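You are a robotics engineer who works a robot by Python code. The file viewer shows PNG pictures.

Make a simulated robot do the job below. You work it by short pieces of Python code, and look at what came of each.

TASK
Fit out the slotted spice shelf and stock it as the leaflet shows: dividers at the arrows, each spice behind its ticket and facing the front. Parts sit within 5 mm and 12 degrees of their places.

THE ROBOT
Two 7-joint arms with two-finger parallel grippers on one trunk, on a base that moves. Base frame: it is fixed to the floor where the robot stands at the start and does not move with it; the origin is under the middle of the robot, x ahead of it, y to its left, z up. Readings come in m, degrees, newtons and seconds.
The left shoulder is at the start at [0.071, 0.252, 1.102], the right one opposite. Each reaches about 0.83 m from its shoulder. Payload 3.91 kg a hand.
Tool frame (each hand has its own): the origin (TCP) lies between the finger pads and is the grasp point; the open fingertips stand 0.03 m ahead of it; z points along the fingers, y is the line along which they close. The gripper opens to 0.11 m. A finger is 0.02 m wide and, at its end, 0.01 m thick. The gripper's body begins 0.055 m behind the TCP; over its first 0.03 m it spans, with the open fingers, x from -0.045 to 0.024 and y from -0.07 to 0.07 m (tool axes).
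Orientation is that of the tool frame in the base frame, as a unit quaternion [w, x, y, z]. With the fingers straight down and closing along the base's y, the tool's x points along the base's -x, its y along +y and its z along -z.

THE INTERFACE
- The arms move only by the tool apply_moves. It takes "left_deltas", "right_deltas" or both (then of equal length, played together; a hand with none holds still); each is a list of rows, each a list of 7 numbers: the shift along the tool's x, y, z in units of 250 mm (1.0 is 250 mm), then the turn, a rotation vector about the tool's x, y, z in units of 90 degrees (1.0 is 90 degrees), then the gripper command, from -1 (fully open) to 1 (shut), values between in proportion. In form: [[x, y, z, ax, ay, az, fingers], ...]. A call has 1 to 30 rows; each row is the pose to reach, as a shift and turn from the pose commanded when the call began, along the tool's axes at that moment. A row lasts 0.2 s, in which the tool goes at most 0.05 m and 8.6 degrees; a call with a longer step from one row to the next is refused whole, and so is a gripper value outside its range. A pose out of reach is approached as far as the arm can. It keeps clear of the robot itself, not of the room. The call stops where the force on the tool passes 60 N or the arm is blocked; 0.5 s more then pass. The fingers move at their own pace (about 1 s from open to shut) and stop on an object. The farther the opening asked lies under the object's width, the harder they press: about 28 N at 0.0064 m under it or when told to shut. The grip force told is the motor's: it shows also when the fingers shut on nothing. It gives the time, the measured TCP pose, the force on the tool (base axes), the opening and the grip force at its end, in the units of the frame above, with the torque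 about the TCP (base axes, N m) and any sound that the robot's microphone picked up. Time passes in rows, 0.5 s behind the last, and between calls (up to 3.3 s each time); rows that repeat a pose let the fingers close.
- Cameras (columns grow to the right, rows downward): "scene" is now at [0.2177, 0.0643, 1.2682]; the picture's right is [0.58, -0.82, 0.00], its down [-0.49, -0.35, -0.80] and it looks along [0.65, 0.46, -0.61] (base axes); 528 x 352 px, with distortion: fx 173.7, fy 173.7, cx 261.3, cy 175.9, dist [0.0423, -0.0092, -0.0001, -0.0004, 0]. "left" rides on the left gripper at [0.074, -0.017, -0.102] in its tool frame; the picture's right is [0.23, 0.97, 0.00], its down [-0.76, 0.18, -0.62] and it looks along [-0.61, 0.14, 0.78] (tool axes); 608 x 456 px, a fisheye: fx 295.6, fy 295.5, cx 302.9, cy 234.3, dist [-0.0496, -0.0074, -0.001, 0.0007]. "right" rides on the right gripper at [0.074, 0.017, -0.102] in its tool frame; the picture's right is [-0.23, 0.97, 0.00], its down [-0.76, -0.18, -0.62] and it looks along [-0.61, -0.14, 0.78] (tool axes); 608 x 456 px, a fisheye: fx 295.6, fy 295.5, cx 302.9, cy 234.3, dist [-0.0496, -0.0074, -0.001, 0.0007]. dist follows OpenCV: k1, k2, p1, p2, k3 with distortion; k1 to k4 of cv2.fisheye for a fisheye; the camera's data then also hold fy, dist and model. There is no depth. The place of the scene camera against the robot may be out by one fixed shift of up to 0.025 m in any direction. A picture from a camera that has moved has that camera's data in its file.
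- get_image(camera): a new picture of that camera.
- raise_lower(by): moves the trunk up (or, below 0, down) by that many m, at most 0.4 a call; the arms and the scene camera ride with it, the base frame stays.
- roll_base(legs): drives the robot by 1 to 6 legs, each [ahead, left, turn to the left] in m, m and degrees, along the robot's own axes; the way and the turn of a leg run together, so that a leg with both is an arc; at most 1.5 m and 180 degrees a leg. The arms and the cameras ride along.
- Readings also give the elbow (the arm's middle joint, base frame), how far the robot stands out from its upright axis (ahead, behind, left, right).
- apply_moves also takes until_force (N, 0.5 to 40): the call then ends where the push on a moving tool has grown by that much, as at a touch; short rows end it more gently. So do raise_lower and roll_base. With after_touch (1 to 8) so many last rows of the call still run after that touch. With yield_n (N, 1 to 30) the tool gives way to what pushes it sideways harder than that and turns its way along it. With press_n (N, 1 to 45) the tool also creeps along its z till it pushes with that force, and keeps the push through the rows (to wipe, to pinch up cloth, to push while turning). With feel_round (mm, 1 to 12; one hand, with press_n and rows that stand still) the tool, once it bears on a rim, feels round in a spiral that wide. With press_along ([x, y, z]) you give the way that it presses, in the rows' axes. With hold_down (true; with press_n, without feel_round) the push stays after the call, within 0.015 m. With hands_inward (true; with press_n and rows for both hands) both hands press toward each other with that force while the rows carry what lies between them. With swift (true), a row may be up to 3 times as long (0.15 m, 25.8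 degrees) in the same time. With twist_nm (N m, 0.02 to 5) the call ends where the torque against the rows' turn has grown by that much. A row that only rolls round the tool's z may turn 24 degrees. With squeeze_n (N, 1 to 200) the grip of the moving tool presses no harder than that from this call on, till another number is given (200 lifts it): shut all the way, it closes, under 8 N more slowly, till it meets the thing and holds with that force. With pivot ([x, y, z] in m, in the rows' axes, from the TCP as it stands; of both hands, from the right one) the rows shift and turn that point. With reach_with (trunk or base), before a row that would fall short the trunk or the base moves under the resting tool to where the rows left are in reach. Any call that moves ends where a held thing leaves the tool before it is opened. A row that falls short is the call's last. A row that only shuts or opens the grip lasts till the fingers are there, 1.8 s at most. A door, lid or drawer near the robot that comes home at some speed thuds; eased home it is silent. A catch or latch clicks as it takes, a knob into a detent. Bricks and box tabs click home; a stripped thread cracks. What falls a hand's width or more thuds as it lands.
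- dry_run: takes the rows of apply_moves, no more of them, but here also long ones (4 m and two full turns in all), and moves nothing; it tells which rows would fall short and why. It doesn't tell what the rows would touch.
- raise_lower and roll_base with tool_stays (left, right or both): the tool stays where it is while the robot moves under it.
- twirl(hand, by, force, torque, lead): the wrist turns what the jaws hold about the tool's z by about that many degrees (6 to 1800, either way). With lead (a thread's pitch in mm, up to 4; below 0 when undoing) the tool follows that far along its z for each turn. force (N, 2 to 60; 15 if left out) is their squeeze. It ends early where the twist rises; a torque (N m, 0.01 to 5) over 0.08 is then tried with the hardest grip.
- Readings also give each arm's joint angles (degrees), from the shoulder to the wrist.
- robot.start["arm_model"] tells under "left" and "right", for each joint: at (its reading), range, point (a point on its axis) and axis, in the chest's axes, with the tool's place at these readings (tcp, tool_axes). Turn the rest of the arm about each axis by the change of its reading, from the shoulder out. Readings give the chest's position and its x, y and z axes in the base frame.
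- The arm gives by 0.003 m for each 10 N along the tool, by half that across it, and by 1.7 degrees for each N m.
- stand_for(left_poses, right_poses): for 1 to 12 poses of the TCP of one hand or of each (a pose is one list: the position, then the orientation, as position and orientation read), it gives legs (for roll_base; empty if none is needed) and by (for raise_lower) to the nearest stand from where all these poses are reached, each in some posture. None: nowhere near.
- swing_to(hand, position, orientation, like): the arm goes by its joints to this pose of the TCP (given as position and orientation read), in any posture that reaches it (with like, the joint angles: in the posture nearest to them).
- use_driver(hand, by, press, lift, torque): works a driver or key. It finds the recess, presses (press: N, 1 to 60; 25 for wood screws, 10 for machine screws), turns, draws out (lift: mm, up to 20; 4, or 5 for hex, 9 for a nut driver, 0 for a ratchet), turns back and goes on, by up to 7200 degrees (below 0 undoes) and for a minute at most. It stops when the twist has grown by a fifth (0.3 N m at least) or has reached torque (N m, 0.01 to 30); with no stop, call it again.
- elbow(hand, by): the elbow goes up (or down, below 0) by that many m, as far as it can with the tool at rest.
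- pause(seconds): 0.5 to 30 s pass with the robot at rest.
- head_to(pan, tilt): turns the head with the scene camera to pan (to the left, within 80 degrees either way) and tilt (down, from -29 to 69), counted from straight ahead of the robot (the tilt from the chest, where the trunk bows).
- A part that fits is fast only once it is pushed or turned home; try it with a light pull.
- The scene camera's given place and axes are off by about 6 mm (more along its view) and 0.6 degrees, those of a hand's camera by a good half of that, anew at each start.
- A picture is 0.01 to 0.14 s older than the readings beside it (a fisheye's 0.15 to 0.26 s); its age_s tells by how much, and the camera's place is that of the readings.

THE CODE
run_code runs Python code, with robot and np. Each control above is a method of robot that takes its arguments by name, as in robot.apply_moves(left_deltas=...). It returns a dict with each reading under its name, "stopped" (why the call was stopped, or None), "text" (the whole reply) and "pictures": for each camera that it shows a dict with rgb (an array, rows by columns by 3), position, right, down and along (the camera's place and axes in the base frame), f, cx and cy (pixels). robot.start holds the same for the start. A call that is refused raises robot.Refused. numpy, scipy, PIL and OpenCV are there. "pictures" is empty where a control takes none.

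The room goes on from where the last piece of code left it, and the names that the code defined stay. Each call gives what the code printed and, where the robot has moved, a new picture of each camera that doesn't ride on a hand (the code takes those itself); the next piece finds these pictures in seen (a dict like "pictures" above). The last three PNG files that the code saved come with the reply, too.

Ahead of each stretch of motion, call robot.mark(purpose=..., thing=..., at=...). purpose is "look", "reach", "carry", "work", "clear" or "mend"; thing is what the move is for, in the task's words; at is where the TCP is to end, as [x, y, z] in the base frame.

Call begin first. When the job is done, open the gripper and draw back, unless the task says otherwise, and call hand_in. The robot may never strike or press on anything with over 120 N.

Request:
begin()

```text
The code runs in /workdir/runs/start0.
t: 0.0
left_position: [0.4415, 0.1615, 1.1812]
left_orientation: [0.0, -0.001, 1.0, 0.0]
left_ft_force: [0.2, 0.3, 0.5]
left_ft_torque: [0.01, -0.01, 0.01]
left_finger_gap: 0.1099
left_grasp_force: 0.0
left_joint angles: [143.8, 33.9, -73.7, 97.5, -63.9, 115.2, -107.4]
left_elbow: [0.3323, 0.4144, 1.23]
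right_position: [0.2656, -0.1375, 1.1363]
right_orientation: [0.001, 0.0, 1.0, 0.002]
right_ft_force: [0.0, 0.0, 0.3]
right_ft_torque: [0.03, 0.0, -0.03]
right_finger_gap: 0.1102
right_grasp_force: 0.0
right_joint angles: [130.1, 28.1, -48.6, 131.7, -49.0, 115.1, -63.3]
right_elbow: [0.3658, -0.3878, 1.1749]
trunk travel left (down, up): [-0.366, 0.148]
robot x, y, heading: [0.0004, -0.0008, 0.0]
stands out: [0.488, 0.302, 0.487, 0.465]
chest position: [0.0531, 0.0012, 1.1108]
chest axes: [[0.8694, 0.0, -0.4941], [0.0, 1.0, 0.0], [0.4941, 0.0, 0.8694]]
head pan, tilt: [35.3, 37.2]
at 0 s; pictures: scene
```

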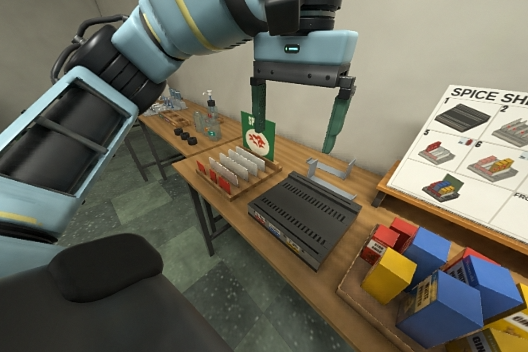

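```python
from PIL import Image
import cv2, json
print(robot.start.keys())
print(robot.start['text'])
print(robot.start['arm_model'])
def save(p,name,scale=1):
    im=Image.fromarray(p['rgb'])
    if scale!=1: im=im.resize((int(im.width*scale),int(im.height*scale)),Image.LANCZOS)
    im.save(name)
P={}
for c in ['scene','left','right']:
    r=robot.get_image(camera=c)
    print(r.keys())
    p=r['pictures'][c]; P[c]=p
    print({k:v for k,v in p.items() if k!='rgb'})
    save(p,c+'0.png',2.5 if c=='scene' else 2)
```

```text
dict_keys(['stopped', 'text', 't', 'left_position', 'left_orientation', 'left_ft_force', 'left_ft_torque', 'left_finger_gap', 'left_grasp_force', 'left_joint angles', 'left_elbow', 'right_position', 'right_orientation', 'right_ft_force', 'right_ft_torque', 'right_finger_gap', 'right_grasp_force', 'right_joint angles', 'right_elbow', 'trunk travel left (down, up)', 'robot x, y, heading', 'stands out', 'chest position', 'chest axes', 'head pan, tilt', 'pictures', 'arm_model'])
t: 0.0
left_position: [0.4415, 0.1615, 1.1812]
left_orientation: [0.0, -0.001, 1.0, 0.0]
left_ft_force: [0.2, 0.3, 0.5]
left_ft_torque: [0.01, -0.01, 0.01]
left_finger_gap: 0.1099
left_grasp_force: 0.0
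left_joint angles: [143.8, 33.9, -73.7, 97.5, -63.9, 115.2, -107.4]
left_elbow: [0.3323, 0.4144, 1.23]
right_position: [0.2656, -0.1375, 1.1363]
right_orientation: [0.001, 0.0, 1.0, 0.002]
right_ft_force: [0.0, 0.0, 0.3]
right_ft_torque: [0.03, 0.0, -0.03]
right_finger_gap: 0.1102
right_grasp_force: 0.0
right_joint angles: [130.1, 28.1, -48.6, 131.7, -49.0, 115.1, -63.3]
right_elbow: [0.3658, -0.3878, 1.1749]
trunk travel left (down, up): [-0.366, 0.148]
robot x, y, heading: [0.0004, -0.0008, 0.0]
stands out: [0.488, 0.302, 0.487, 0.465]
chest position: [0.0531, 0.0012, 1.1108]
chest axes: [[0.8694, 0.0, -0.4941], [0.0, 1.0, 0.0], [0.4941, 0.0, 0.8694]]
head pan, tilt: [35.3, 37.2]
{'left': {'at': [143.76, 33.87, -73.75, 97.52, -63.85, 115.16, -107.43], 'range': [[-66.0, 170.0], [-23.0, 147.0], [-147.0, 147.0], [2.0, 144.0], [-164.0, 164.0], [-115.0, 115.0], [-172.0, 172.0]], 'point': [[0.02, 0.182, 0.0], [0.02, 0.252, 0.0], [0.069, 0.3076, 0.0669], [0.1861, 0.4136, 0.2408], [0.2036, 0.3422, 0.3126], [0.2089, 0.1618, 0.4179], [0.2361, 0.1618, 0.3701]], 'axis': [[0.0, -1.0, 0.0], [-0.8065, 0.0, 0.5912], [-0.4909, -0.5573, -0.6696], [0.8665, -0.2324, -0.4418], [-0.0256, 0.8632, -0.5042], [0.8294, 0.2999, 0.4714], [-0.4943, 0.0006, 0.8693]], 'slides': [False, False, False, False, False, False, False], 'tcp': [0.3028, 0.1617, 0.2528], 'tool_axes': [[-0.8693, -0.0005, -0.4943], [-0.0001, 1.0, -0.0008], [0.4943, -0.0006, -0.8693]]}, 'right': {'at': [130.12, 28.09, -48.6, 131.71, -49.02, 115.08, -63.31], 'range': [[-66.0, 170.0], [-23.0, 147.0], [-147.0, 147.0], [2.0, 144.0], [-164.0, 164.0], [-115.0, 115.0], [-172.0, 172.0]], 'point': [[0.02, -0.182, 0.0], [0.02, -0.252, 0.0], [0.0874, -0.299, 0.0568], [0.2399, -0.3889, 0.2112], [0.1963, -0.3068, 0.2552], [0.0782, -0.1382, 0.2905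], [0.1054, -0.138, 0.2428]], 'axis': [[0.0, -1.0, 0.0], [0.6443, 0.0, -0.7648], [0.6747, -0.4709, 0.5684], [-0.7215, -0.5834, 0.3731], [-0.5653, 0.8074, 0.1693], [-0.7751, -0.4496, -0.444], [0.4954, 0.004, -0.8687]], 'slides': [False, False, False, False, False, False, False], 'tcp': [0.1723, -0.1374, 0.1255], 'tool_axes': [[-0.8687, -0.0004, -0.4954], [-0.0023, 1.0, 0.0032], [0.4954, 0.004, -0.8687]]}}
dict_keys(['stopped', 'text', 'taken', 'pictures'])
{'position': array([0.2177, 0.0643, 1.2682]), 'right': array([ 0.5779, -0.8161,  0.    ]), 'down': array([-0.494 , -0.3498, -0.796 ]), 'along': array([ 0.6496,  0.46  , -0.6053]), 'f': 173.7, 'cx': 261.3, 'cy': 175.9, 'fy': 173.7, 'dist': array([ 0.0423, -0.0092, -0.0001, -0.0004,  0.    ]), 'model': 'radial', 'age_s': 0.118}
dict_keys(['stopped', 'text', 'taken', 'pictures'])
{'position': array([0.368 , 0.1453, 1.2842]), 'right': array([-0.2288,  0.9734, -0.0033]), 'down': array([0.7615, 0.181 , 0.6223]), 'along': array([ 0.6064,  0.1399, -0.7827]), 'f': 295.6, 'cx': 302.9, 'cy': 234.3, 'fy': 295.5, 'dist': array([-0.0496, -0.0074, -0.001 ,  0.0007]), 'model': 'fisheye', 'age_s': 0.171}
dict_keys(['stopped', 'text', 'taken', 'pictures'])
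{'position': array([ 0.1916, -0.1223,  1.2375]), 'right': array([0.2277, 0.9737, 0.0049]), 'down': array([ 0.7607, -0.1811,  0.6234]), 'along': array([ 0.6079, -0.1383, -0.7819]), 'f': 295.6, 'cx': 302.9, 'cy': 234.3, 'fy': 295.5, 'dist': array([-0.0496, -0.0074, -0.001 ,  0.0007]), 'model': 'fisheye', 'age_s': 0.229}
at 0 s; pictures: scene0.png, left0.png, right0.png
```

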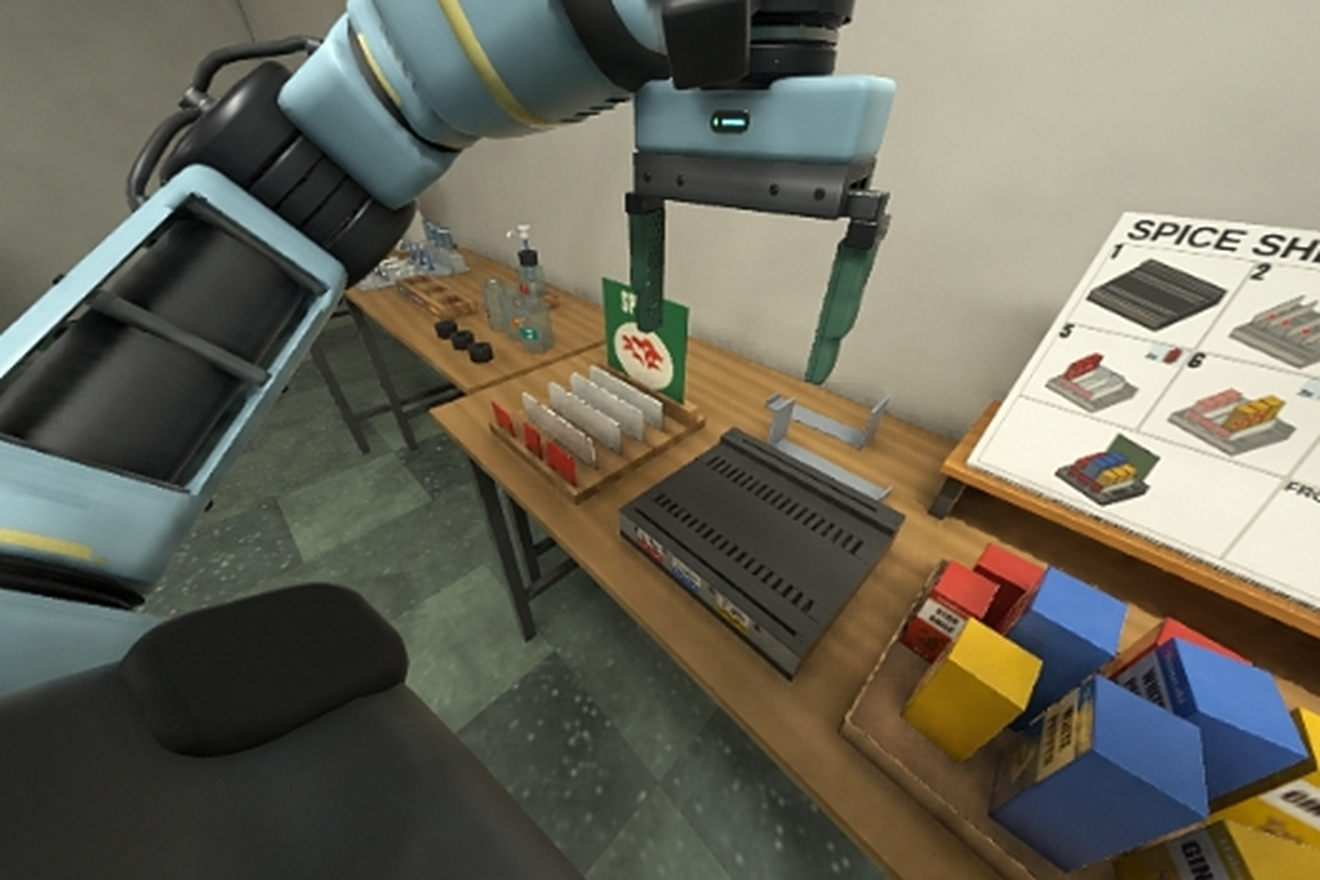

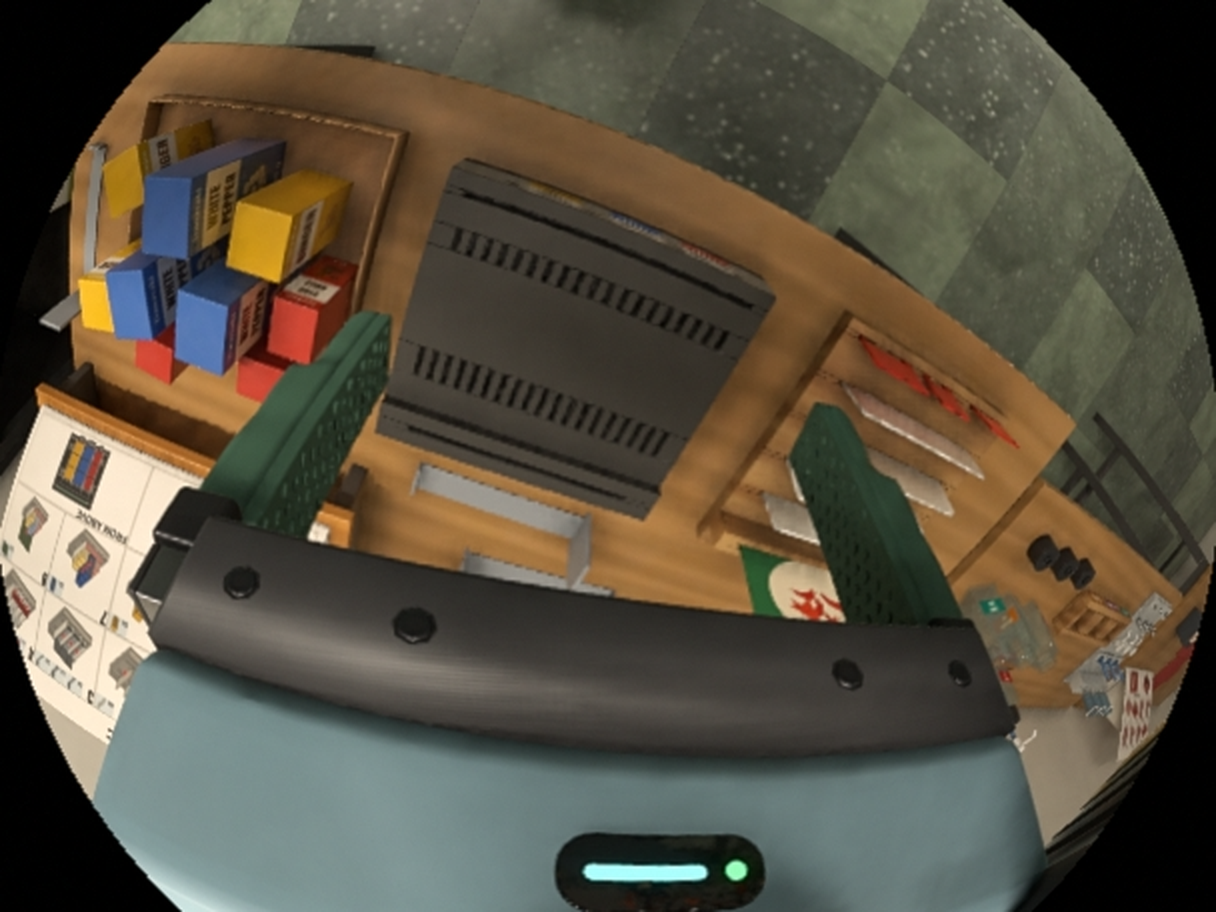

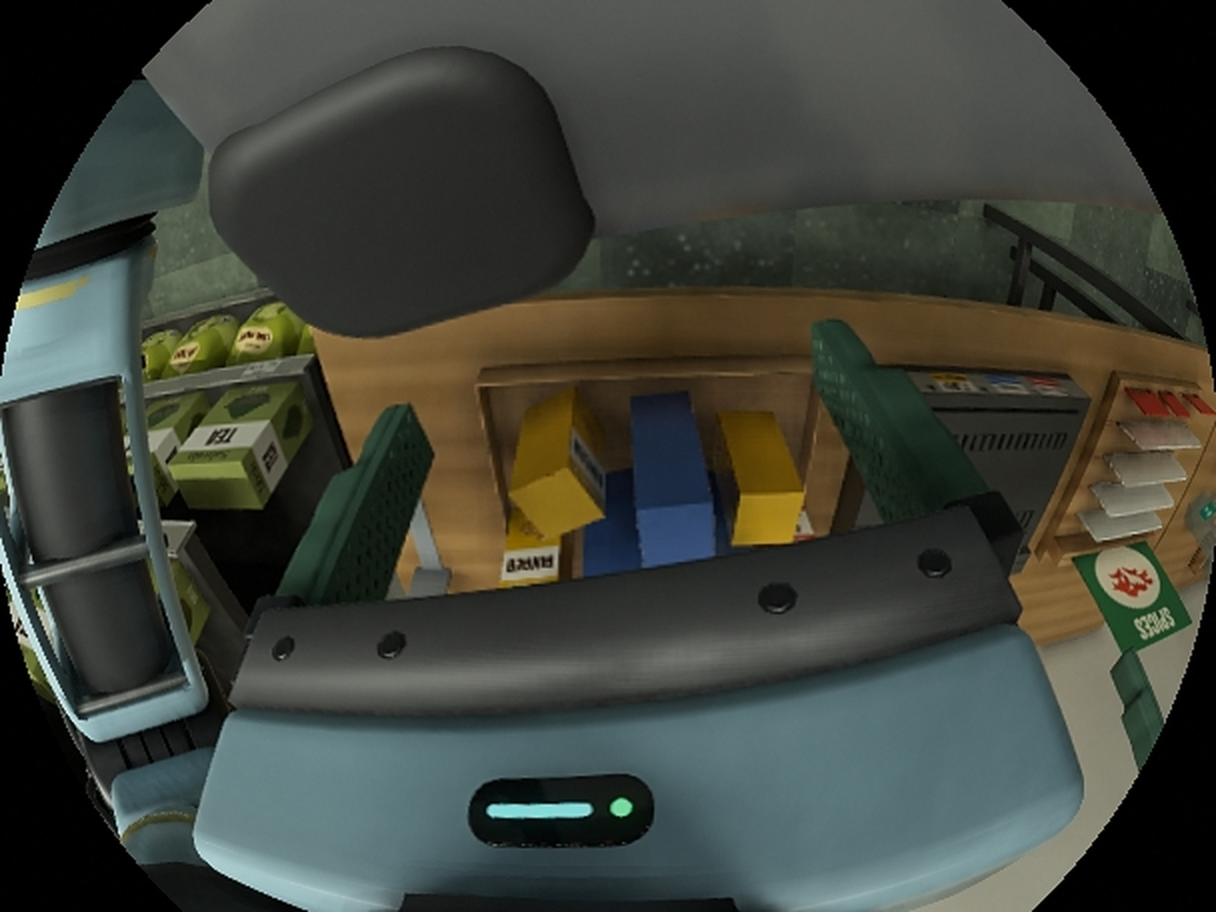

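```python
from scipy.spatial.transform import Rotation as Rot
def Rcam(p): return np.array([p['right'],p['down'],p['along']]).T
def Kof(p): return np.array([[p['f'],0,p['cx']],[0,p.get('fy',p['f']),p['cy']],[0,0,1.]])
def proj(p,X):
    X=np.atleast_2d(np.array(X,float)); Xc=(X-np.array(p['position']))@Rcam(p)
    if p['model']=='fisheye':
        r=np.hypot(Xc[:,0],Xc[:,1]); th=np.arctan2(r,Xc[:,2]); k=p['dist']
        td=th*(1+k[0]*th**2+k[1]*th**4+k[2]*th**6+k[3]*th**8); s=td/np.maximum(r,1e-12)
        return np.c_[p['f']*Xc[:,0]*s+p['cx'],p['fy']*Xc[:,1]*s+p['cy']]
    x=Xc[:,0]/Xc[:,2]; y=Xc[:,1]/Xc[:,2]; k1,k2,p1,p2,k3=p['dist']; r2=x*x+y*y
    s=1+k1*r2+k2*r2**2+k3*r2**3
    xd=x*s+2*p1*x*y+p2*(r2+2*x*x); yd=y*s+p1*(r2+2*y*y)+2*p2*x*y
    out=np.c_[p['f']*xd+p['cx'],p['fy']*yd+p['cy']]
    out[(Xc[:,2]<=0)|(r2>4.8)]=-1e4
    return out
def ray(p,uv):
    uv=np.atleast_2d(np.array(uv,float))
    xd=(uv[:,0]-p['cx'])/p['f']; yd=(uv[:,1]-p['cy'])/p['fy']
    if p['model']=='fisheye':
        td=np.hypot(xd,yd); th=td.copy(); k=p['dist']
        for i in range(30):
            th=th-(th*(1+k[0]*th**2+k[1]*th**4+k[2]*th**6+k[3]*th**8)-td)/(1+3*k[0]*th**2+5*k[1]*th**4+7*k[2]*th**6+9*k[3]*th**8)
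        s=np.sin(th)/np.maximum(td,1e-12); d=np.c_[xd*s,yd*s,np.cos(th)]
    else:
        x,y=xd.copy(),yd.copy(); k1,k2,p1,p2,k3=p['dist']
        for i in range(50):
            r2=x*x+y*y; s=1+k1*r2+k2*r2**2+k3*r2**3
            x=(xd-2*p1*x*y-p2*(r2+2*x*x))/s; y=(yd-p1*(r2+2*y*y)-2*p2*x*y)/s
        d=np.c_[x,y,np.ones_like(x)]; d/=np.linalg.norm(d,axis=1)[:,None]
    return d@Rcam(p).T
def onz(p,uv,z):
    d=ray(p,uv); o=np.array(p['position']); t=(z-o[2])/d[:,2]; return o+d*t[:,None]
def onplane(p,uv,p0,n):
    d=ray(p,uv); o=np.array(p['position']); t=((np.array(p0)-o)@n)/(d@n); return o+d*t[:,None]
def tri(obs):
    A=np.zeros((3,3)); b=np.zeros(3)
    for p,uv in obs:
        d=ray(p,uv)[0]; M=np.eye(3)-np.outer(d,d); A+=M; b+=M@np.array(p['position'])
    X=np.linalg.solve(A,b)
    return X,[np.round(proj(p,X)[0]-np.array(uv),1) for p,uv in obs]
def crop(p,box,name,scale=4,grid=True):
    x0,y0,x1,y1=box
    im=cv2.resize(p['rgb'][y0:y1,x0:x1],None,fx=scale,fy=scale,interpolation=cv2.INTER_CUBIC).copy()
    if grid:
        st=10 if scale>=5 else 20
        for x in range((x0+st-1)//st*st,x1,st):
            X=int((x-x0+.5)*scale); cv2.line(im,(X,0),(X,8),(255,255,0),1); cv2.putText(im,str(x),(X-12,20),0,0.38,(255,255,0),1)
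        for y in range((y0+st-1)//st*st,y1,st):
            Y=int((y-y0+.5)*scale); cv2.line(im,(0,Y),(8,Y),(255,255,0),1); cv2.putText(im,str(y),(10,Y+4),0,0.38,(255,255,0),1)
    Image.fromarray(im).save(name); return im
def warp(p,O,ex,ey,w,h,res):
    # plane picture: column j -> O+ex*j*res , row i -> O+ey*i*res
    jj,ii=np.meshgrid(np.arange(int(w/res)),np.arange(int(h/res)))
    X=np.array(O)+jj.reshape(-1,1)*res*np.array(ex)+ii.reshape(-1,1)*res*np.array(ey)
    uv=proj(p,X).astype(np.float32).reshape(ii.shape+(2,))
    return cv2.remap(p['rgb'],uv[...,0],uv[...,1],cv2.INTER_CUBIC)
def grab(c,n=1):
    ps=[robot.get_image(camera=c)['pictures'][c] for i in range(n)]
    p=dict(ps[-1]); p['rgb']=np.mean([q['rgb'].astype(float) for q in ps],0).round().astype(np.uint8); return p
S0=grab('scene',6); L0=grab('left',6); R0=grab('right',6)
robot.mark(purpose='look',thing='leaflet',at=[0.4415,0.1615,1.1812])
r=robot.head_to(pan=-8,tilt=20)
print(r['text'])
S1=grab('scene',6); save(S1,'s1.png',2.5); print({k:v for k,v in S1.items() if k!='rgb'})
```

```text
t: 1.0
left_position: [0.4415, 0.1615, 1.1812]
left_orientation: [0.0, -0.001, 1.0, 0.0]
left_ft_force: [-0.4, -0.3, 0.4]
left_ft_torque: [-0.01, 0.02, 0.02]
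left_finger_gap: 0.1099
left_grasp_force: 0.0
left_joint angles: [143.8, 33.9, -73.7, 97.5, -63.9, 115.2, -107.4]
left_elbow: [0.3323, 0.4144, 1.23]
right_position: [0.2656, -0.1375, 1.1363]
right_orientation: [0.001, 0.0, 1.0, 0.002]
right_ft_force: [-0.2, -0.5, -0.4]
right_ft_torque: [0.02, -0.02, -0.01]
right_finger_gap: 0.1102
right_grasp_force: 0.0
right_joint angles: [130.1, 28.1, -48.6, 131.7, -49.0, 115.1, -63.3]
right_elbow: [0.3658, -0.3878, 1.1749]
trunk travel left (down, up): [-0.366, 0.148]
robot x, y, heading: [0.0004, -0.0008, 0.0]
stands out: [0.488, 0.302, 0.487, 0.465]
chest position: [0.0531, 0.0012, 1.1108]
chest axes: [[0.8694, 0.0, -0.4941], [0.0, 1.0, 0.0], [0.4941, 0.0, 0.8694]]
head pan, tilt: [35.3, 37.2]
cut short: leg 1
{'position': array([0.2177, 0.0643, 1.2682]), 'right': array([ 0.5779, -0.8161,  0.    ]), 'down': array([-0.494 , -0.3498, -0.796 ]), 'along': array([ 0.6496,  0.46  , -0.6053]), 'f': 173.7, 'cx': 261.3, 'cy': 175.9, 'fy': 173.7, 'dist': array([ 0.0423, -0.0092, -0.0001, -0.0004,  0.    ]), 'model': 'radial', 'age_s': 0.12}
at 1 s; pictures: scene, s1.png
```

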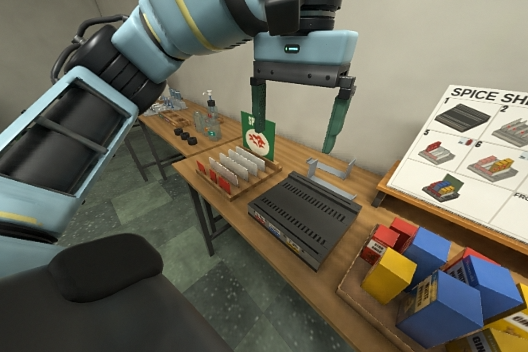

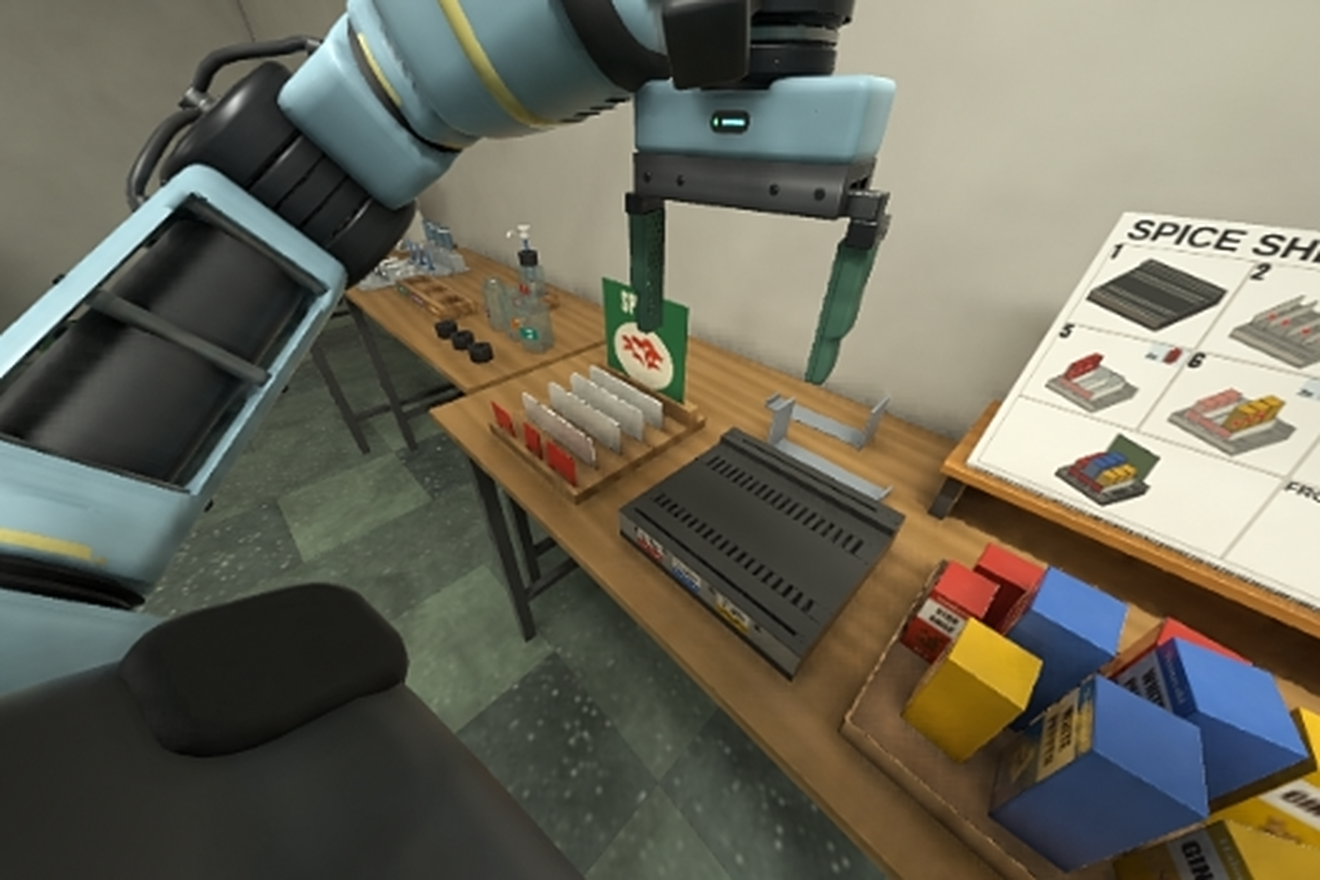

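```python
print(r['stopped']); print({k:v for k,v in r.items() if k not in('text','pictures')})
# table height by triangulation
obs={'tableFL':[(S0,(430/2.5,408/2.5)),(L0,(1076/2,428/2))],
'shelf front right top':[(S0,(794/2.5,672/2.5)),(L0,(453/2,168/2))],
'shelf front left top':[(S0,(620/2.5,512/2.5)),(L0,(775/2,298/2)),(R0,(1089/2,398/2))],
'shelf back right top':[(S0,(905/2.5,516/2.5)),(L0,(376/2,432/2))],
'shelf back left top':[(S0,(733/2.5,428/2.5)),(L0,(644/2,518/2))],
'leaflet BL':[(S0,(966/2.5,464/2.5)),(L0,(326/2,541/2))],
}
for k,o in obs.items(): print(k,tri(o))
```

```text
None
{'stopped': None, 't': 1.0, 'left_position': [0.4415, 0.1615, 1.1812], 'left_orientation': [0.0, -0.001, 1.0, 0.0], 'left_ft_force': [-0.4, -0.3, 0.4], 'left_ft_torque': [-0.01, 0.02, 0.02], 'left_finger_gap': 0.1099, 'left_grasp_force': 0.0, 'left_joint angles': [143.8, 33.9, -73.7, 97.5, -63.9, 115.2, -107.4], 'left_elbow': [0.3323, 0.4144, 1.23], 'right_position': [0.2656, -0.1375, 1.1363], 'right_orientation': [0.001, 0.0, 1.0, 0.002], 'right_ft_force': [-0.2, -0.5, -0.4], 'right_ft_torque': [0.02, -0.02, -0.01], 'right_finger_gap': 0.1102, 'right_grasp_force': 0.0, 'right_joint angles': [130.1, 28.1, -48.6, 131.7, -49.0, 115.1, -63.3], 'right_elbow': [0.3658, -0.3878, 1.1749], 'trunk travel left (down, up)': [-0.366, 0.148], 'robot x, y, heading': [0.0004, -0.0008, 0.0], 'stands out': [0.488, 0.302, 0.487, 0.465], 'chest position': [0.0531, 0.0012, 1.1108], 'chest axes': [[0.8694, 0.0, -0.4941], [0.0, 1.0, 0.0], [0.4941, 0.0, 0.8694]], 'head pan, tilt': [35.3, 37.2], 'cut short': 'leg 1'}
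tableFL (array([0.51187103, 0.74089226, 0.85759633]), [array([-0.1, -0.2]), array([-0.2, -0.3])])
shelf front right top (array([0.4438267 , 0.06246735, 0.87621938]), [array([ 4.5, -0.5]), array([ 6.2, -3. ])])
shelf front left top (array([0.50056591, 0.30971146, 0.8674445 ]), [array([1.4, 1.2]), array([-0.1,  2.4]), array([ 2. , -1.5])])
shelf back right top (array([0.65854503, 0.02626525, 0.90884761]), [array([ 2.8, -1. ]), array([ 3.6, -2.5])])
shelf back left top (array([0.71320808, 0.26518967, 0.89522841]), [array([ 1.4, -0.2]), array([ 2.5, -1.1])])
leaflet BL (array([ 0.76319158, -0.01414047,  0.9379416 ]), [array([ 4.5, -2.6]), array([ 4.8, -4.9])])
at 1 s; pictures: none, as the robot has not moved
```

```python
def top(p,z,x0,x1,y0,y1,res,name=None,grid=0.05):
    im=warp(p,[x1,y1,z],[0,-1,0],[-1,0,0],y1-y0,x1-x0,res).copy()
    for x in np.arange(np.ceil(x0/grid)*grid,x1,grid):
        i=int((x1-x)/res); cv2.line(im,(0,i),(8,i),(255,255,0),1); cv2.putText(im,'%.2f'%x,(10,i+4),0,0.4,(255,255,0),1)
    for y in np.arange(np.ceil(y0/grid)*grid,y1,grid):
        j=int((y1-y)/res); cv2.line(im,(j,0),(j,8),(255,255,0),1); cv2.putText(im,'%.2f'%y,(j-14,20),0,0.35,(255,255,0),1)
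    if name: Image.fromarray(im).save(name)
    return im
top(S0,0.85,0.2,1.0,-0.45,0.85,0.001,'a.png')
top(L0,0.85,0.2,1.0,-0.45,0.85,0.001,'b.png')
crop(S0,(370,75,528,255),'c.png',6)
```

```text
at 1 s; pictures: a.png, b.png, c.png
```

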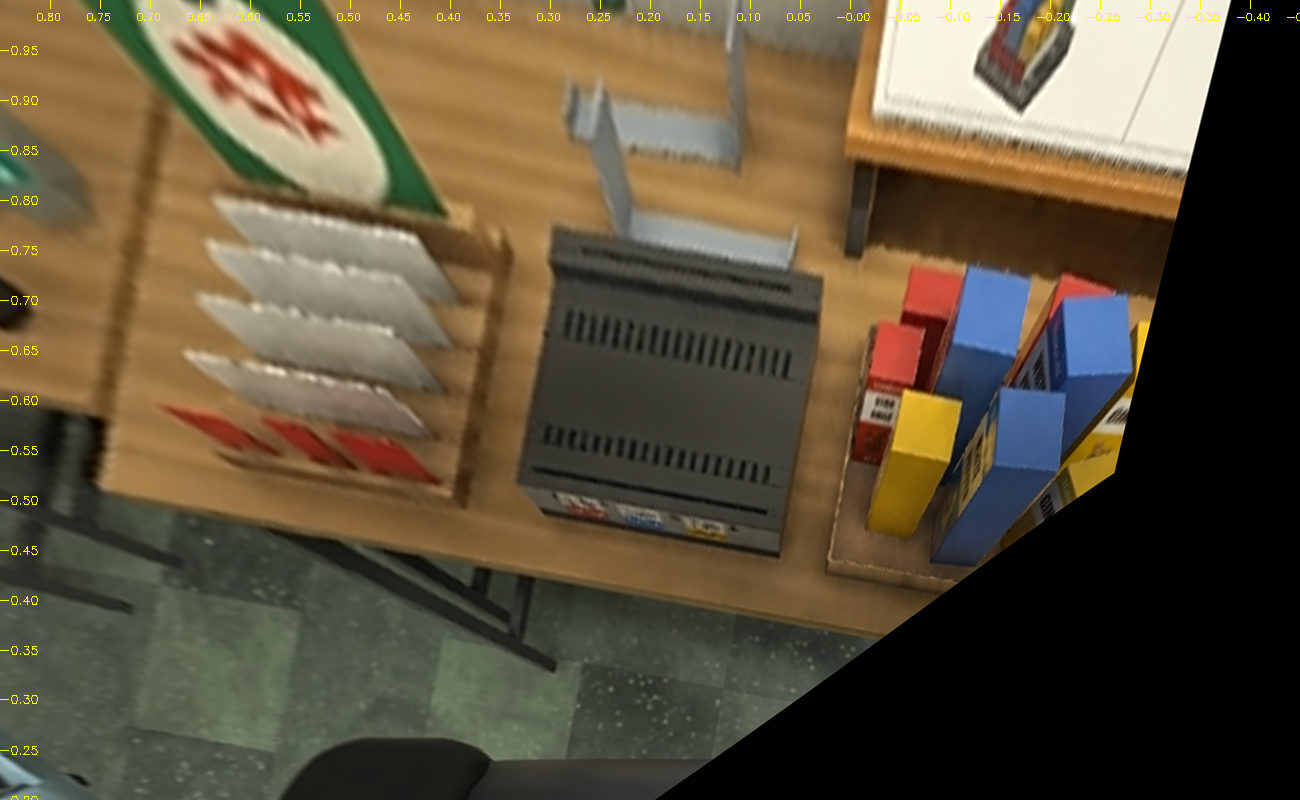

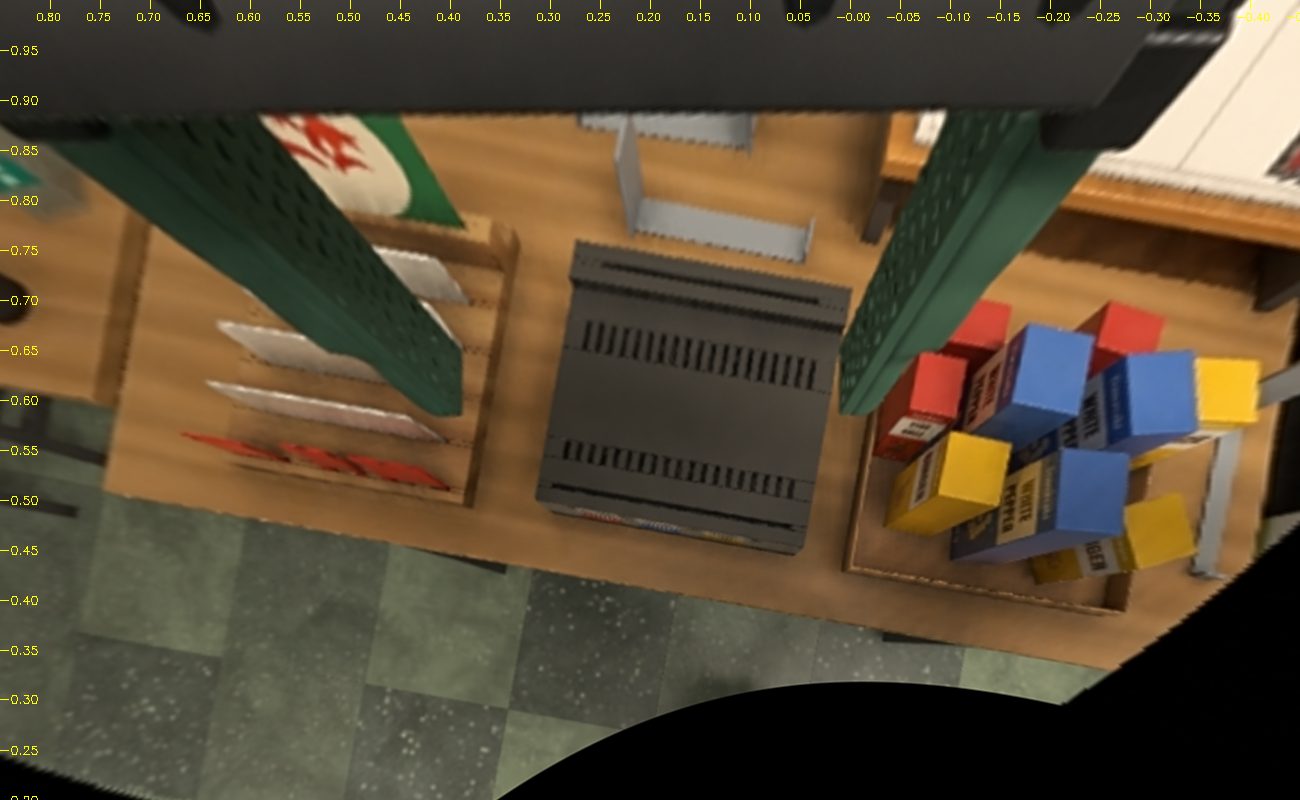

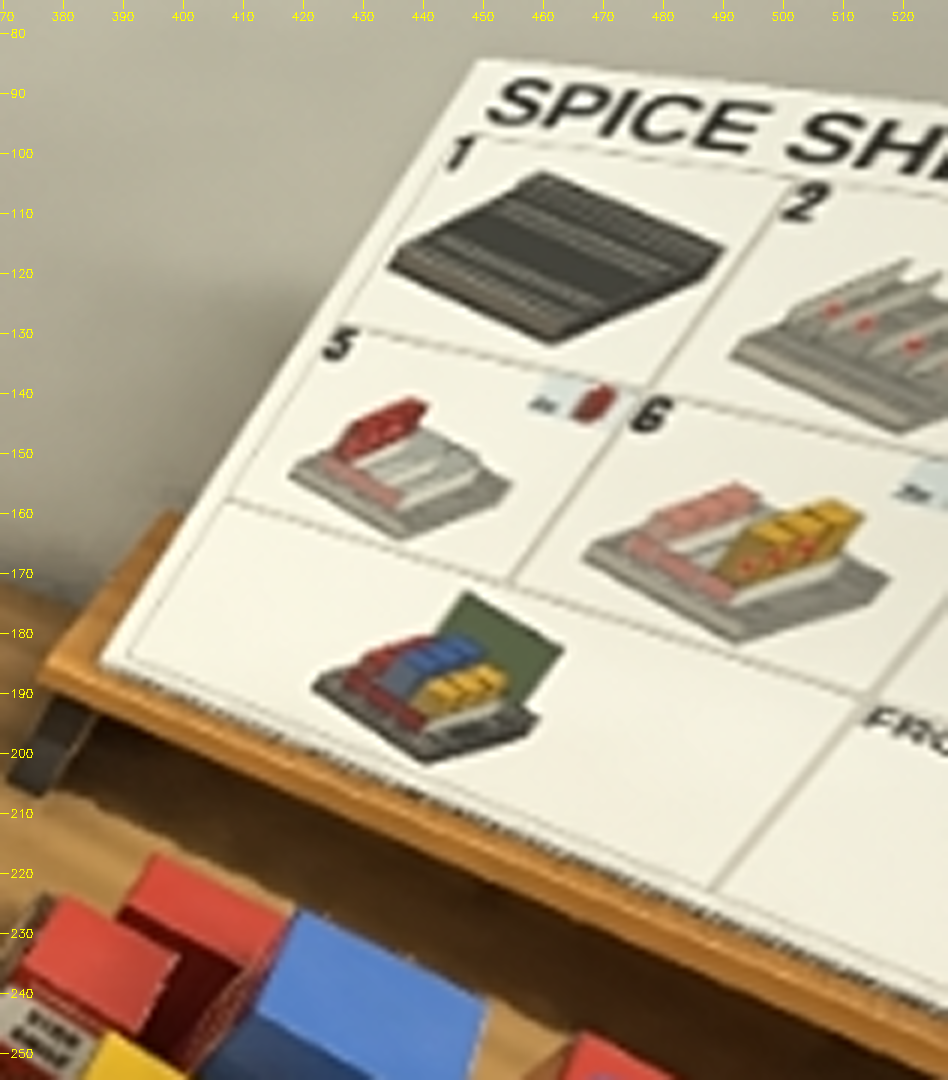

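```python
im=cv2.resize(L0['rgb'][180:400,0:180][::-1,::-1],None,fx=5,fy=5,interpolation=cv2.INTER_CUBIC); Image.fromarray(im).save('a.png')
print(onz(S0,[(386.3,185.4),(528,244)],0.93))
u=np.array([np.cos(np.radians(-10)),np.sin(np.radians(-10)),0]); v=np.array([-u[1],u[0],0])
BL=onz(S0,[(386.3,185.4)],0.93)[0]
print(onplane(S0,[(449,84.5)],BL,v))
print(onz(L0,[(40/2,405/2)],0.93))
crop(L0,(20,40,220,220),'b.png',6)
crop(S0,(180,100,370,280),'c.png',6)
```

```text
[[ 0.75599902 -0.0064978   0.93      ]
 [ 0.70894333 -0.26067161  0.93      ]]
[[ 0.90335588 -0.03248079  1.17571438]]
[[ 0.70191637 -0.44521615  0.93      ]]
at 1 s; pictures: a.png, b.png, c.png
```

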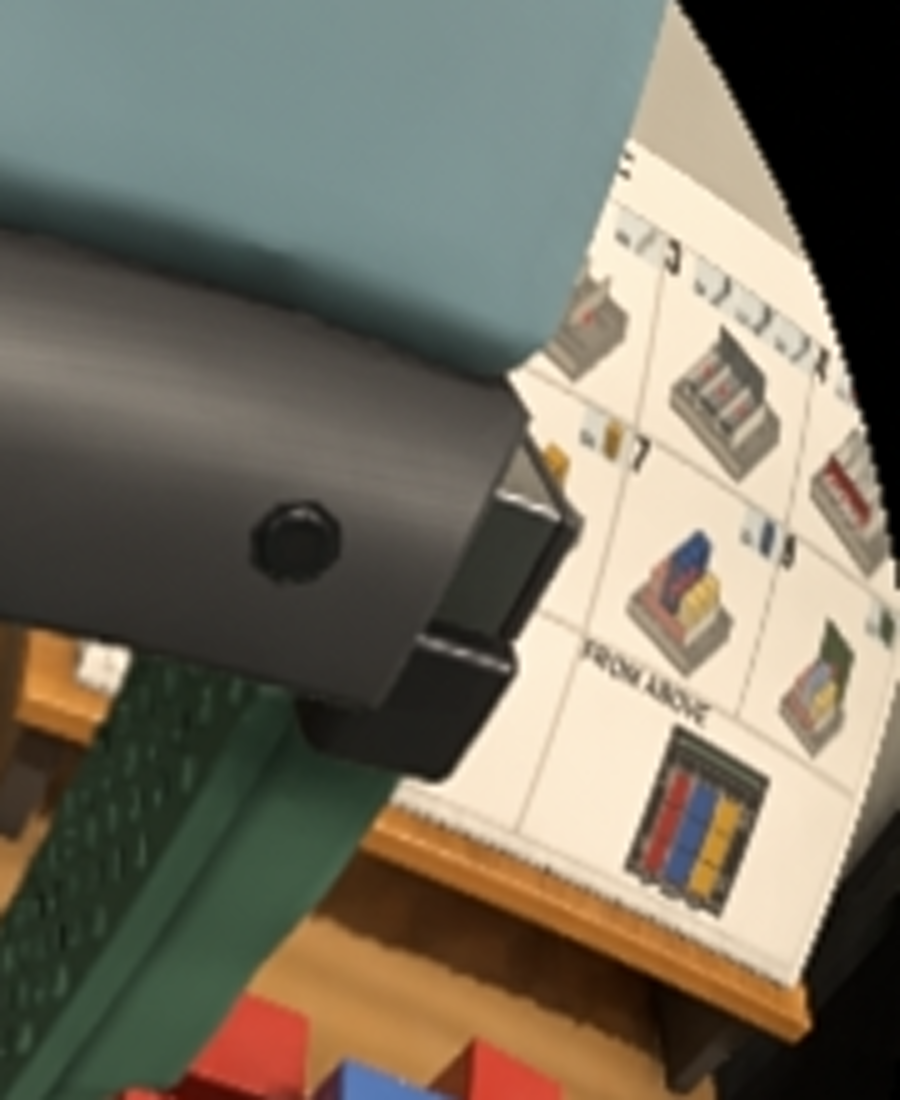

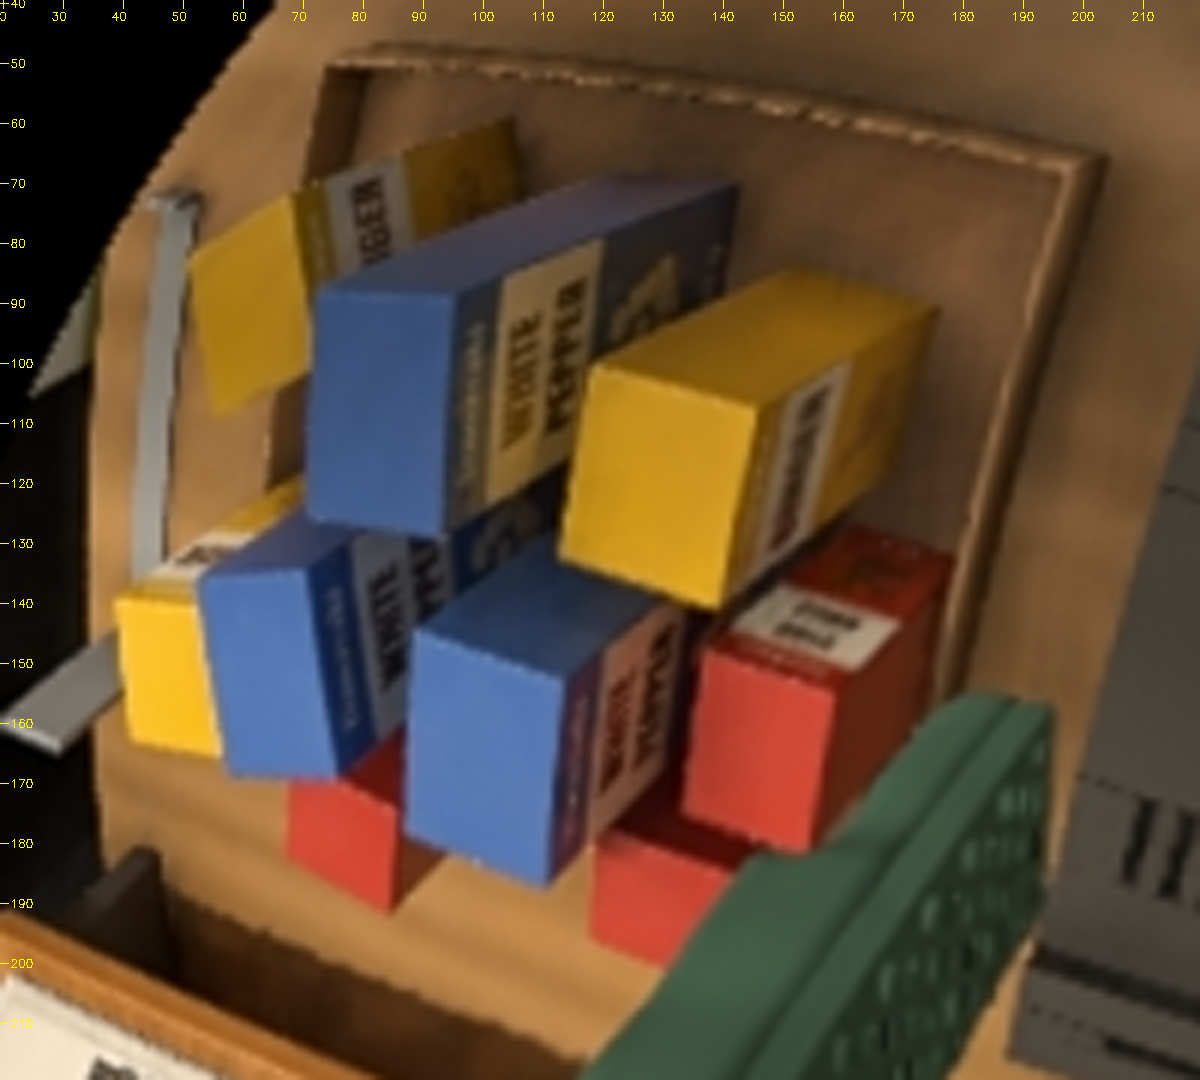

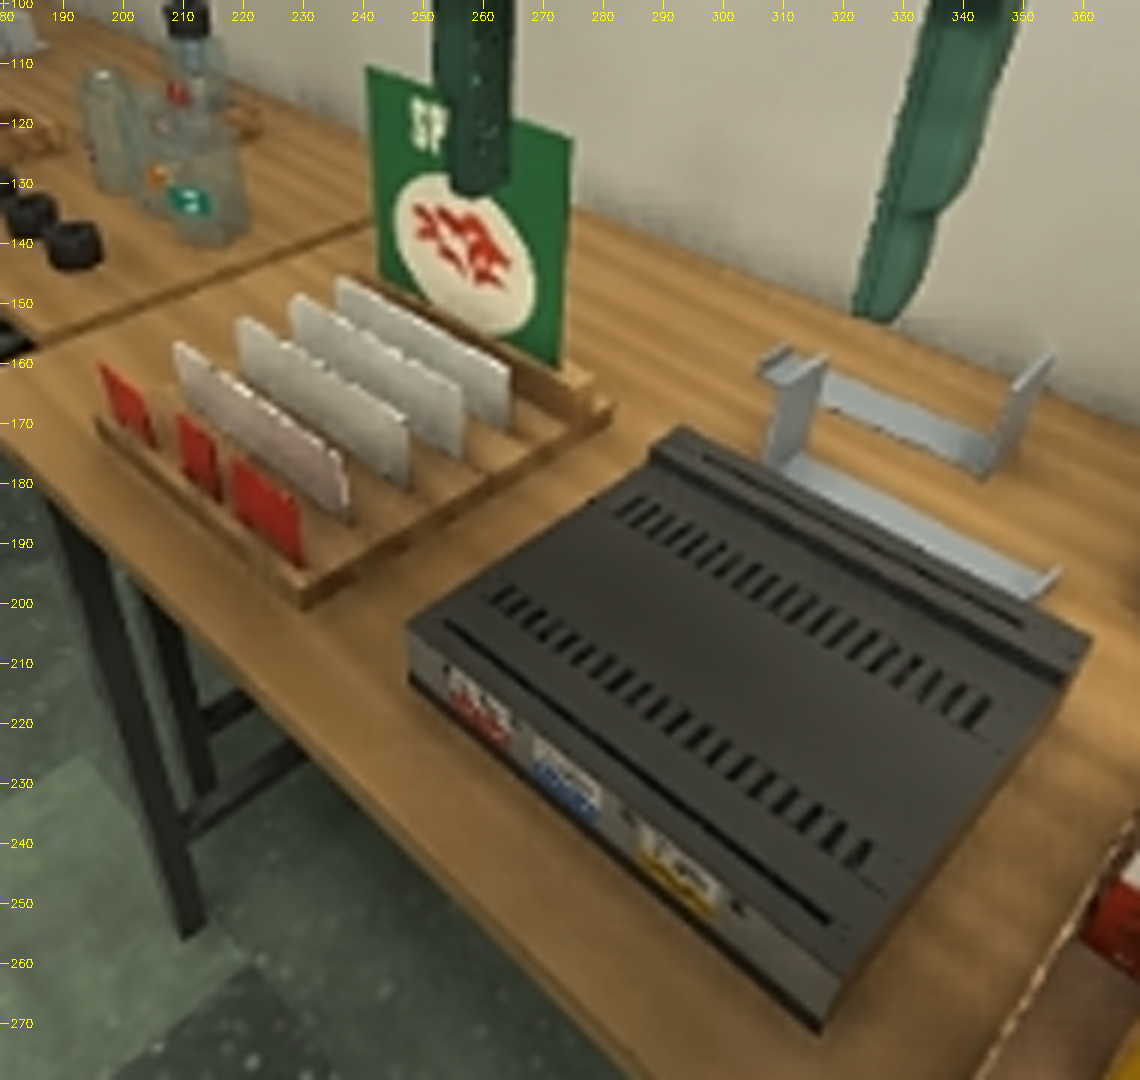

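```python
from scipy.spatial.transform import Slerp
np.set_printoptions(precision=4,suppress=True,linewidth=160)
ST=dict(r)
def q2R(q): return Rot.from_quat([q[1],q[2],q[3],q[0]])
def R2q(R):
    x,y,z,w=R.as_quat(); return [float(w),float(x),float(y),float(z)]
def pose(h): return np.array(ST[h+'_position'],float),q2R(ST[h+'_orientation'])
DOWN=Rot.from_matrix(np.array([[-1,0,0],[0,1,0],[0,0,-1.]]).T)
def ori(yaw,pitch=0,roll=0):
    # yaw about base z; pitch>0 tips the fingers toward the tool's -x (away from the camera side); roll about tool x
    return Rot.from_euler('z',yaw,degrees=True)*DOWN*Rot.from_euler('y',-pitch,degrees=True)*Rot.from_euler('x',roll,degrees=True)
def g_of(gap): return float(np.clip(1-2*gap/0.11,-1,1))
GR={'left':-1.0,'right':-1.0}
def plan(h,wps,start=None,g0=None,ease=True):
    """wps: list of dict(p,R,g,v(m/row),w(deg/row),blend(m)). returns list of (p,R,g)"""
    p0,R0_=start if start is not None else pose(h); g0=GR[h] if g0 is None else g0
    nodes=[(p0,R0_,g0)]; seg=[]
    for w in wps:
        pp,Rp,gp=nodes[-1]
        nodes.append((np.array(w.get('p',pp),float),w.get('R',Rp),w.get('g',gp))); seg.append(w)
    n=len(seg); Ls=[np.linalg.norm(nodes[i+1][0]-nodes[i][0]) for i in range(n)]
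    def lin(i,t):
        a,b=nodes[i],nodes[i+1]
        return a[0]+(b[0]-a[0])*t, a[1]*Rot.from_rotvec((a[1].inv()*b[1]).as_rotvec()*t), a[2]+(b[2]-a[2])*t
    fa=[0]*n; fb=[0]*n
    for i in range(n-1):
        b=seg[i].get('blend',0.03)
        if Ls[i]>1e-6 and Ls[i+1]>1e-6:
            fb[i]=min(b/Ls[i],0.5); fa[i+1]=min(b/Ls[i+1],0.5)
    D=[];V=[];W=[]
    for i in range(n):
        v_=seg[i].get('v',0.045); w_=seg[i].get('w',8.0)
        for t in np.linspace(fa[i],1-fb[i],60): D.append(lin(i,t)); V.append(v_); W.append(w_)
        if i<n-1 and fb[i]>0:
            v2=seg[i+1].get('v',0.045)
            for t in np.linspace(0,1,30)[1:-1]:
                A=lin(i,1-fb[i]+fb[i]*t); B=lin(i+1,fa[i+1]*t)
                D.append((A[0]+(B[0]-A[0])*t, A[1]*Rot.from_rotvec((A[1].inv()*B[1]).as_rotvec()*t), A[2]+(B[2]-A[2])*t)); V.append(v_+(v2-v_)*t); W.append(w_)
    c=[0]
    for i in range(1,len(D)):
        c.append(c[-1]+max(np.linalg.norm(D[i][0]-D[i-1][0])/V[i],np.degrees((D[i-1][1].inv()*D[i][1]).magnitude())/W[i],abs(D[i][2]-D[i-1][2])/0.4,1e-9))
    c=np.array(c); T=c[-1]
    if ease:
        N=int(np.ceil(T+1.0)); wts=np.ones(N)
        if N>=2: wts[0]=0.55; wts[-1]=0.45
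    else:
        N=max(1,int(np.ceil(T))); wts=np.ones(N)
    s=np.cumsum(wts)/wts.sum()*T
    out=[]
    for x in s:
        j=int(np.clip(np.searchsorted(c,x),1,len(c)-1)); t=np.clip((x-c[j-1])/(c[j]-c[j-1]),0,1); A,B=D[j-1],D[j]
        out.append((A[0]+(B[0]-A[0])*t, A[1]*Rot.from_rotvec((A[1].inv()*B[1]).as_rotvec()*t), A[2]+(B[2]-A[2])*t))
    return out
def rows_of(h,pl,start=None):
    p0,R0_=start if start is not None else pose(h)
    return [[float(x) for x in list(R0_.inv().apply(p-p0)/0.25)+list((R0_.inv()*R).as_rotvec()/(np.pi/2))+[np.clip(g,-1,1)]] for p,R,g in pl]
def brief(r,hs=('left','right')):
    s='t=%.1f stopped=%s'%(r['t'],r['stopped'])
    for h in hs:
        s+='\n %s p=%s q=%s F=%s T=%s gap=%s grip=%s J=%s elb=%s'%(h,r[h+'_position'],r[h+'_orientation'],r[h+'_ft_force'],r[h+'_ft_torque'],r[h+'_finger_gap'],r[h+'_grasp_force'],r[h+'_joint angles'],r[h+'_elbow'])
    known={'stopped','text','t','pictures','trunk travel left (down, up)','robot x, y, heading','stands out','chest position','chest axes','head pan, tilt'}
    ex={k:v for k,v in r.items() if k not in known and not k.startswith('left_') and not k.startswith('right_')}
    print(s,'\n chest',r['chest position'],'base',r['robot x, y, heading'],ex if ex else '')
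def upd(r):
    ST.update({k:v for k,v in r.items() if k!='pictures'}); return r
def run(pls,quiet=False,**kw):
    n=max(len(v) for v in pls.values())
    pls={h:v+[v[-1]]*(n-len(v)) for h,v in pls.items()}
    i=0; starts={h:pose(h) for h in pls}
    nch=int(np.ceil(n/30)); per=int(np.ceil(n/nch))
    while i<n:
        a={h+'_deltas':rows_of(h,v[i:i+per],starts[h]) for h,v in pls.items()}
        r=upd(robot.apply_moves(**a,**kw))
        for h,v in pls.items():
            last=v[i:i+per][-1]; GR[h]=last[2]; starts[h]=(last[0],last[1])
        i+=per
        if r['stopped']: break
    if not quiet: brief(r,tuple(pls))
    return r
def go(h,wps,**kw): return run({h:plan(h,wps)},**kw)
def dry(h,wps):
    pl=plan(h,wps)
    if len(pl)>30: pl=[pl[int(i)] for i in np.linspace(0,len(pl)-1,30)]
    r=robot.dry_run(**{h+'_deltas':rows_of(h,pl)}); print(len(pl),'rows:',r['text']); return r
CAMOFF={'left':np.array([0.074,-0.017,-0.102]),'right':np.array([0.074,0.017,-0.102])}
Rl=ori(-10,38); print(Rl.as_matrix())
Cc=np.array([0.555,-0.195,1.205]); pl_=Cc-Rl.apply(CAMOFF['right']); print(pl_)
d=dry('right',[dict(p=pl_,R=Rl)])
```

```text
[[-0.776   0.1736  0.6063]
 [ 0.1368  0.9848 -0.1069]
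 [-0.6157 -0.     -0.788 ]]
[ 0.6713 -0.2328  1.1702]
11 rows: every row is in reach
at 1 s; pictures: scene
```

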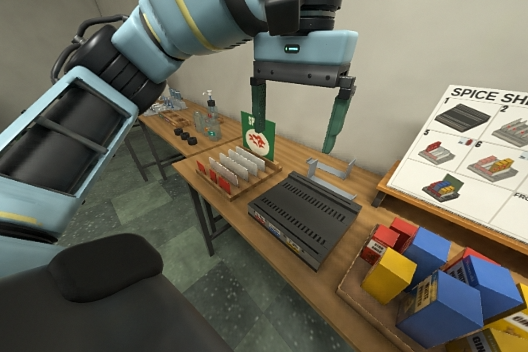

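```python
CAMAX={}
for h,p in(('left',L0),('right',R0)):
    pp,RR=pose(h); CAMAX[h]=RR.inv().as_matrix()@Rcam(p); CAMOFF[h]=RR.inv().apply(p['position']-pp); print(CAMOFF[h],CAMAX[h])
def virt(h,pos,R):
    p=dict(L0 if h=='left' else R0); M=R.as_matrix()@CAMAX[h]
    p.update(position=pos+R.apply(CAMOFF[h]),right=M[:,0],down=M[:,1],along=M[:,2]); return p
TL=np.array([0.903,-0.0325,1.1757]); Wv=-v*0.43
def lf(a,b): return BL+Wv*a+(TL-BL)*b
ims=[]
for yaw,pit,Cc in[(-10,38,(0.555,-0.195,1.205)),(-10,45,(0.555,-0.195,1.205)),(-10,35,(0.58,-0.19,1.25))]:
    Rl=ori(yaw,pit); pl_=np.array(Cc)-Rl.apply(CAMOFF['right']); p=virt('right',pl_,Rl); print(pl_)
    im=R0['rgb'].copy()
    for a in np.linspace(0,1,5): cv2.polylines(im,[proj(p,[lf(a,b) for b in np.linspace(0,1,20)]).astype(np.int32)],False,(255,0,0))
    for b in [0,0.28,0.57,0.87,1]: cv2.polylines(im,[proj(p,[lf(a,b) for a in np.linspace(0,1,20)]).astype(np.int32)],False,(255,0,0))
    ims.append(im)
Image.fromarray(np.hstack(ims)).save('a.png')
```

```text
[ 0.0735 -0.0161 -0.103 ] [[ 0.2269 -0.7619 -0.6067]
 [ 0.9739  0.1795  0.1387]
 [ 0.0033 -0.6223  0.7827]]
[ 0.0738  0.0156 -0.1013] [[-0.2277 -0.7619 -0.6063]
 [ 0.9737 -0.1786 -0.1414]
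 [-0.0005 -0.6226  0.7826]]
[ 0.671  -0.2313  1.1706]
[ 0.6742 -0.2319  1.1856]
[ 0.694  -0.226   1.2094]
at 1 s; pictures: a.png
```

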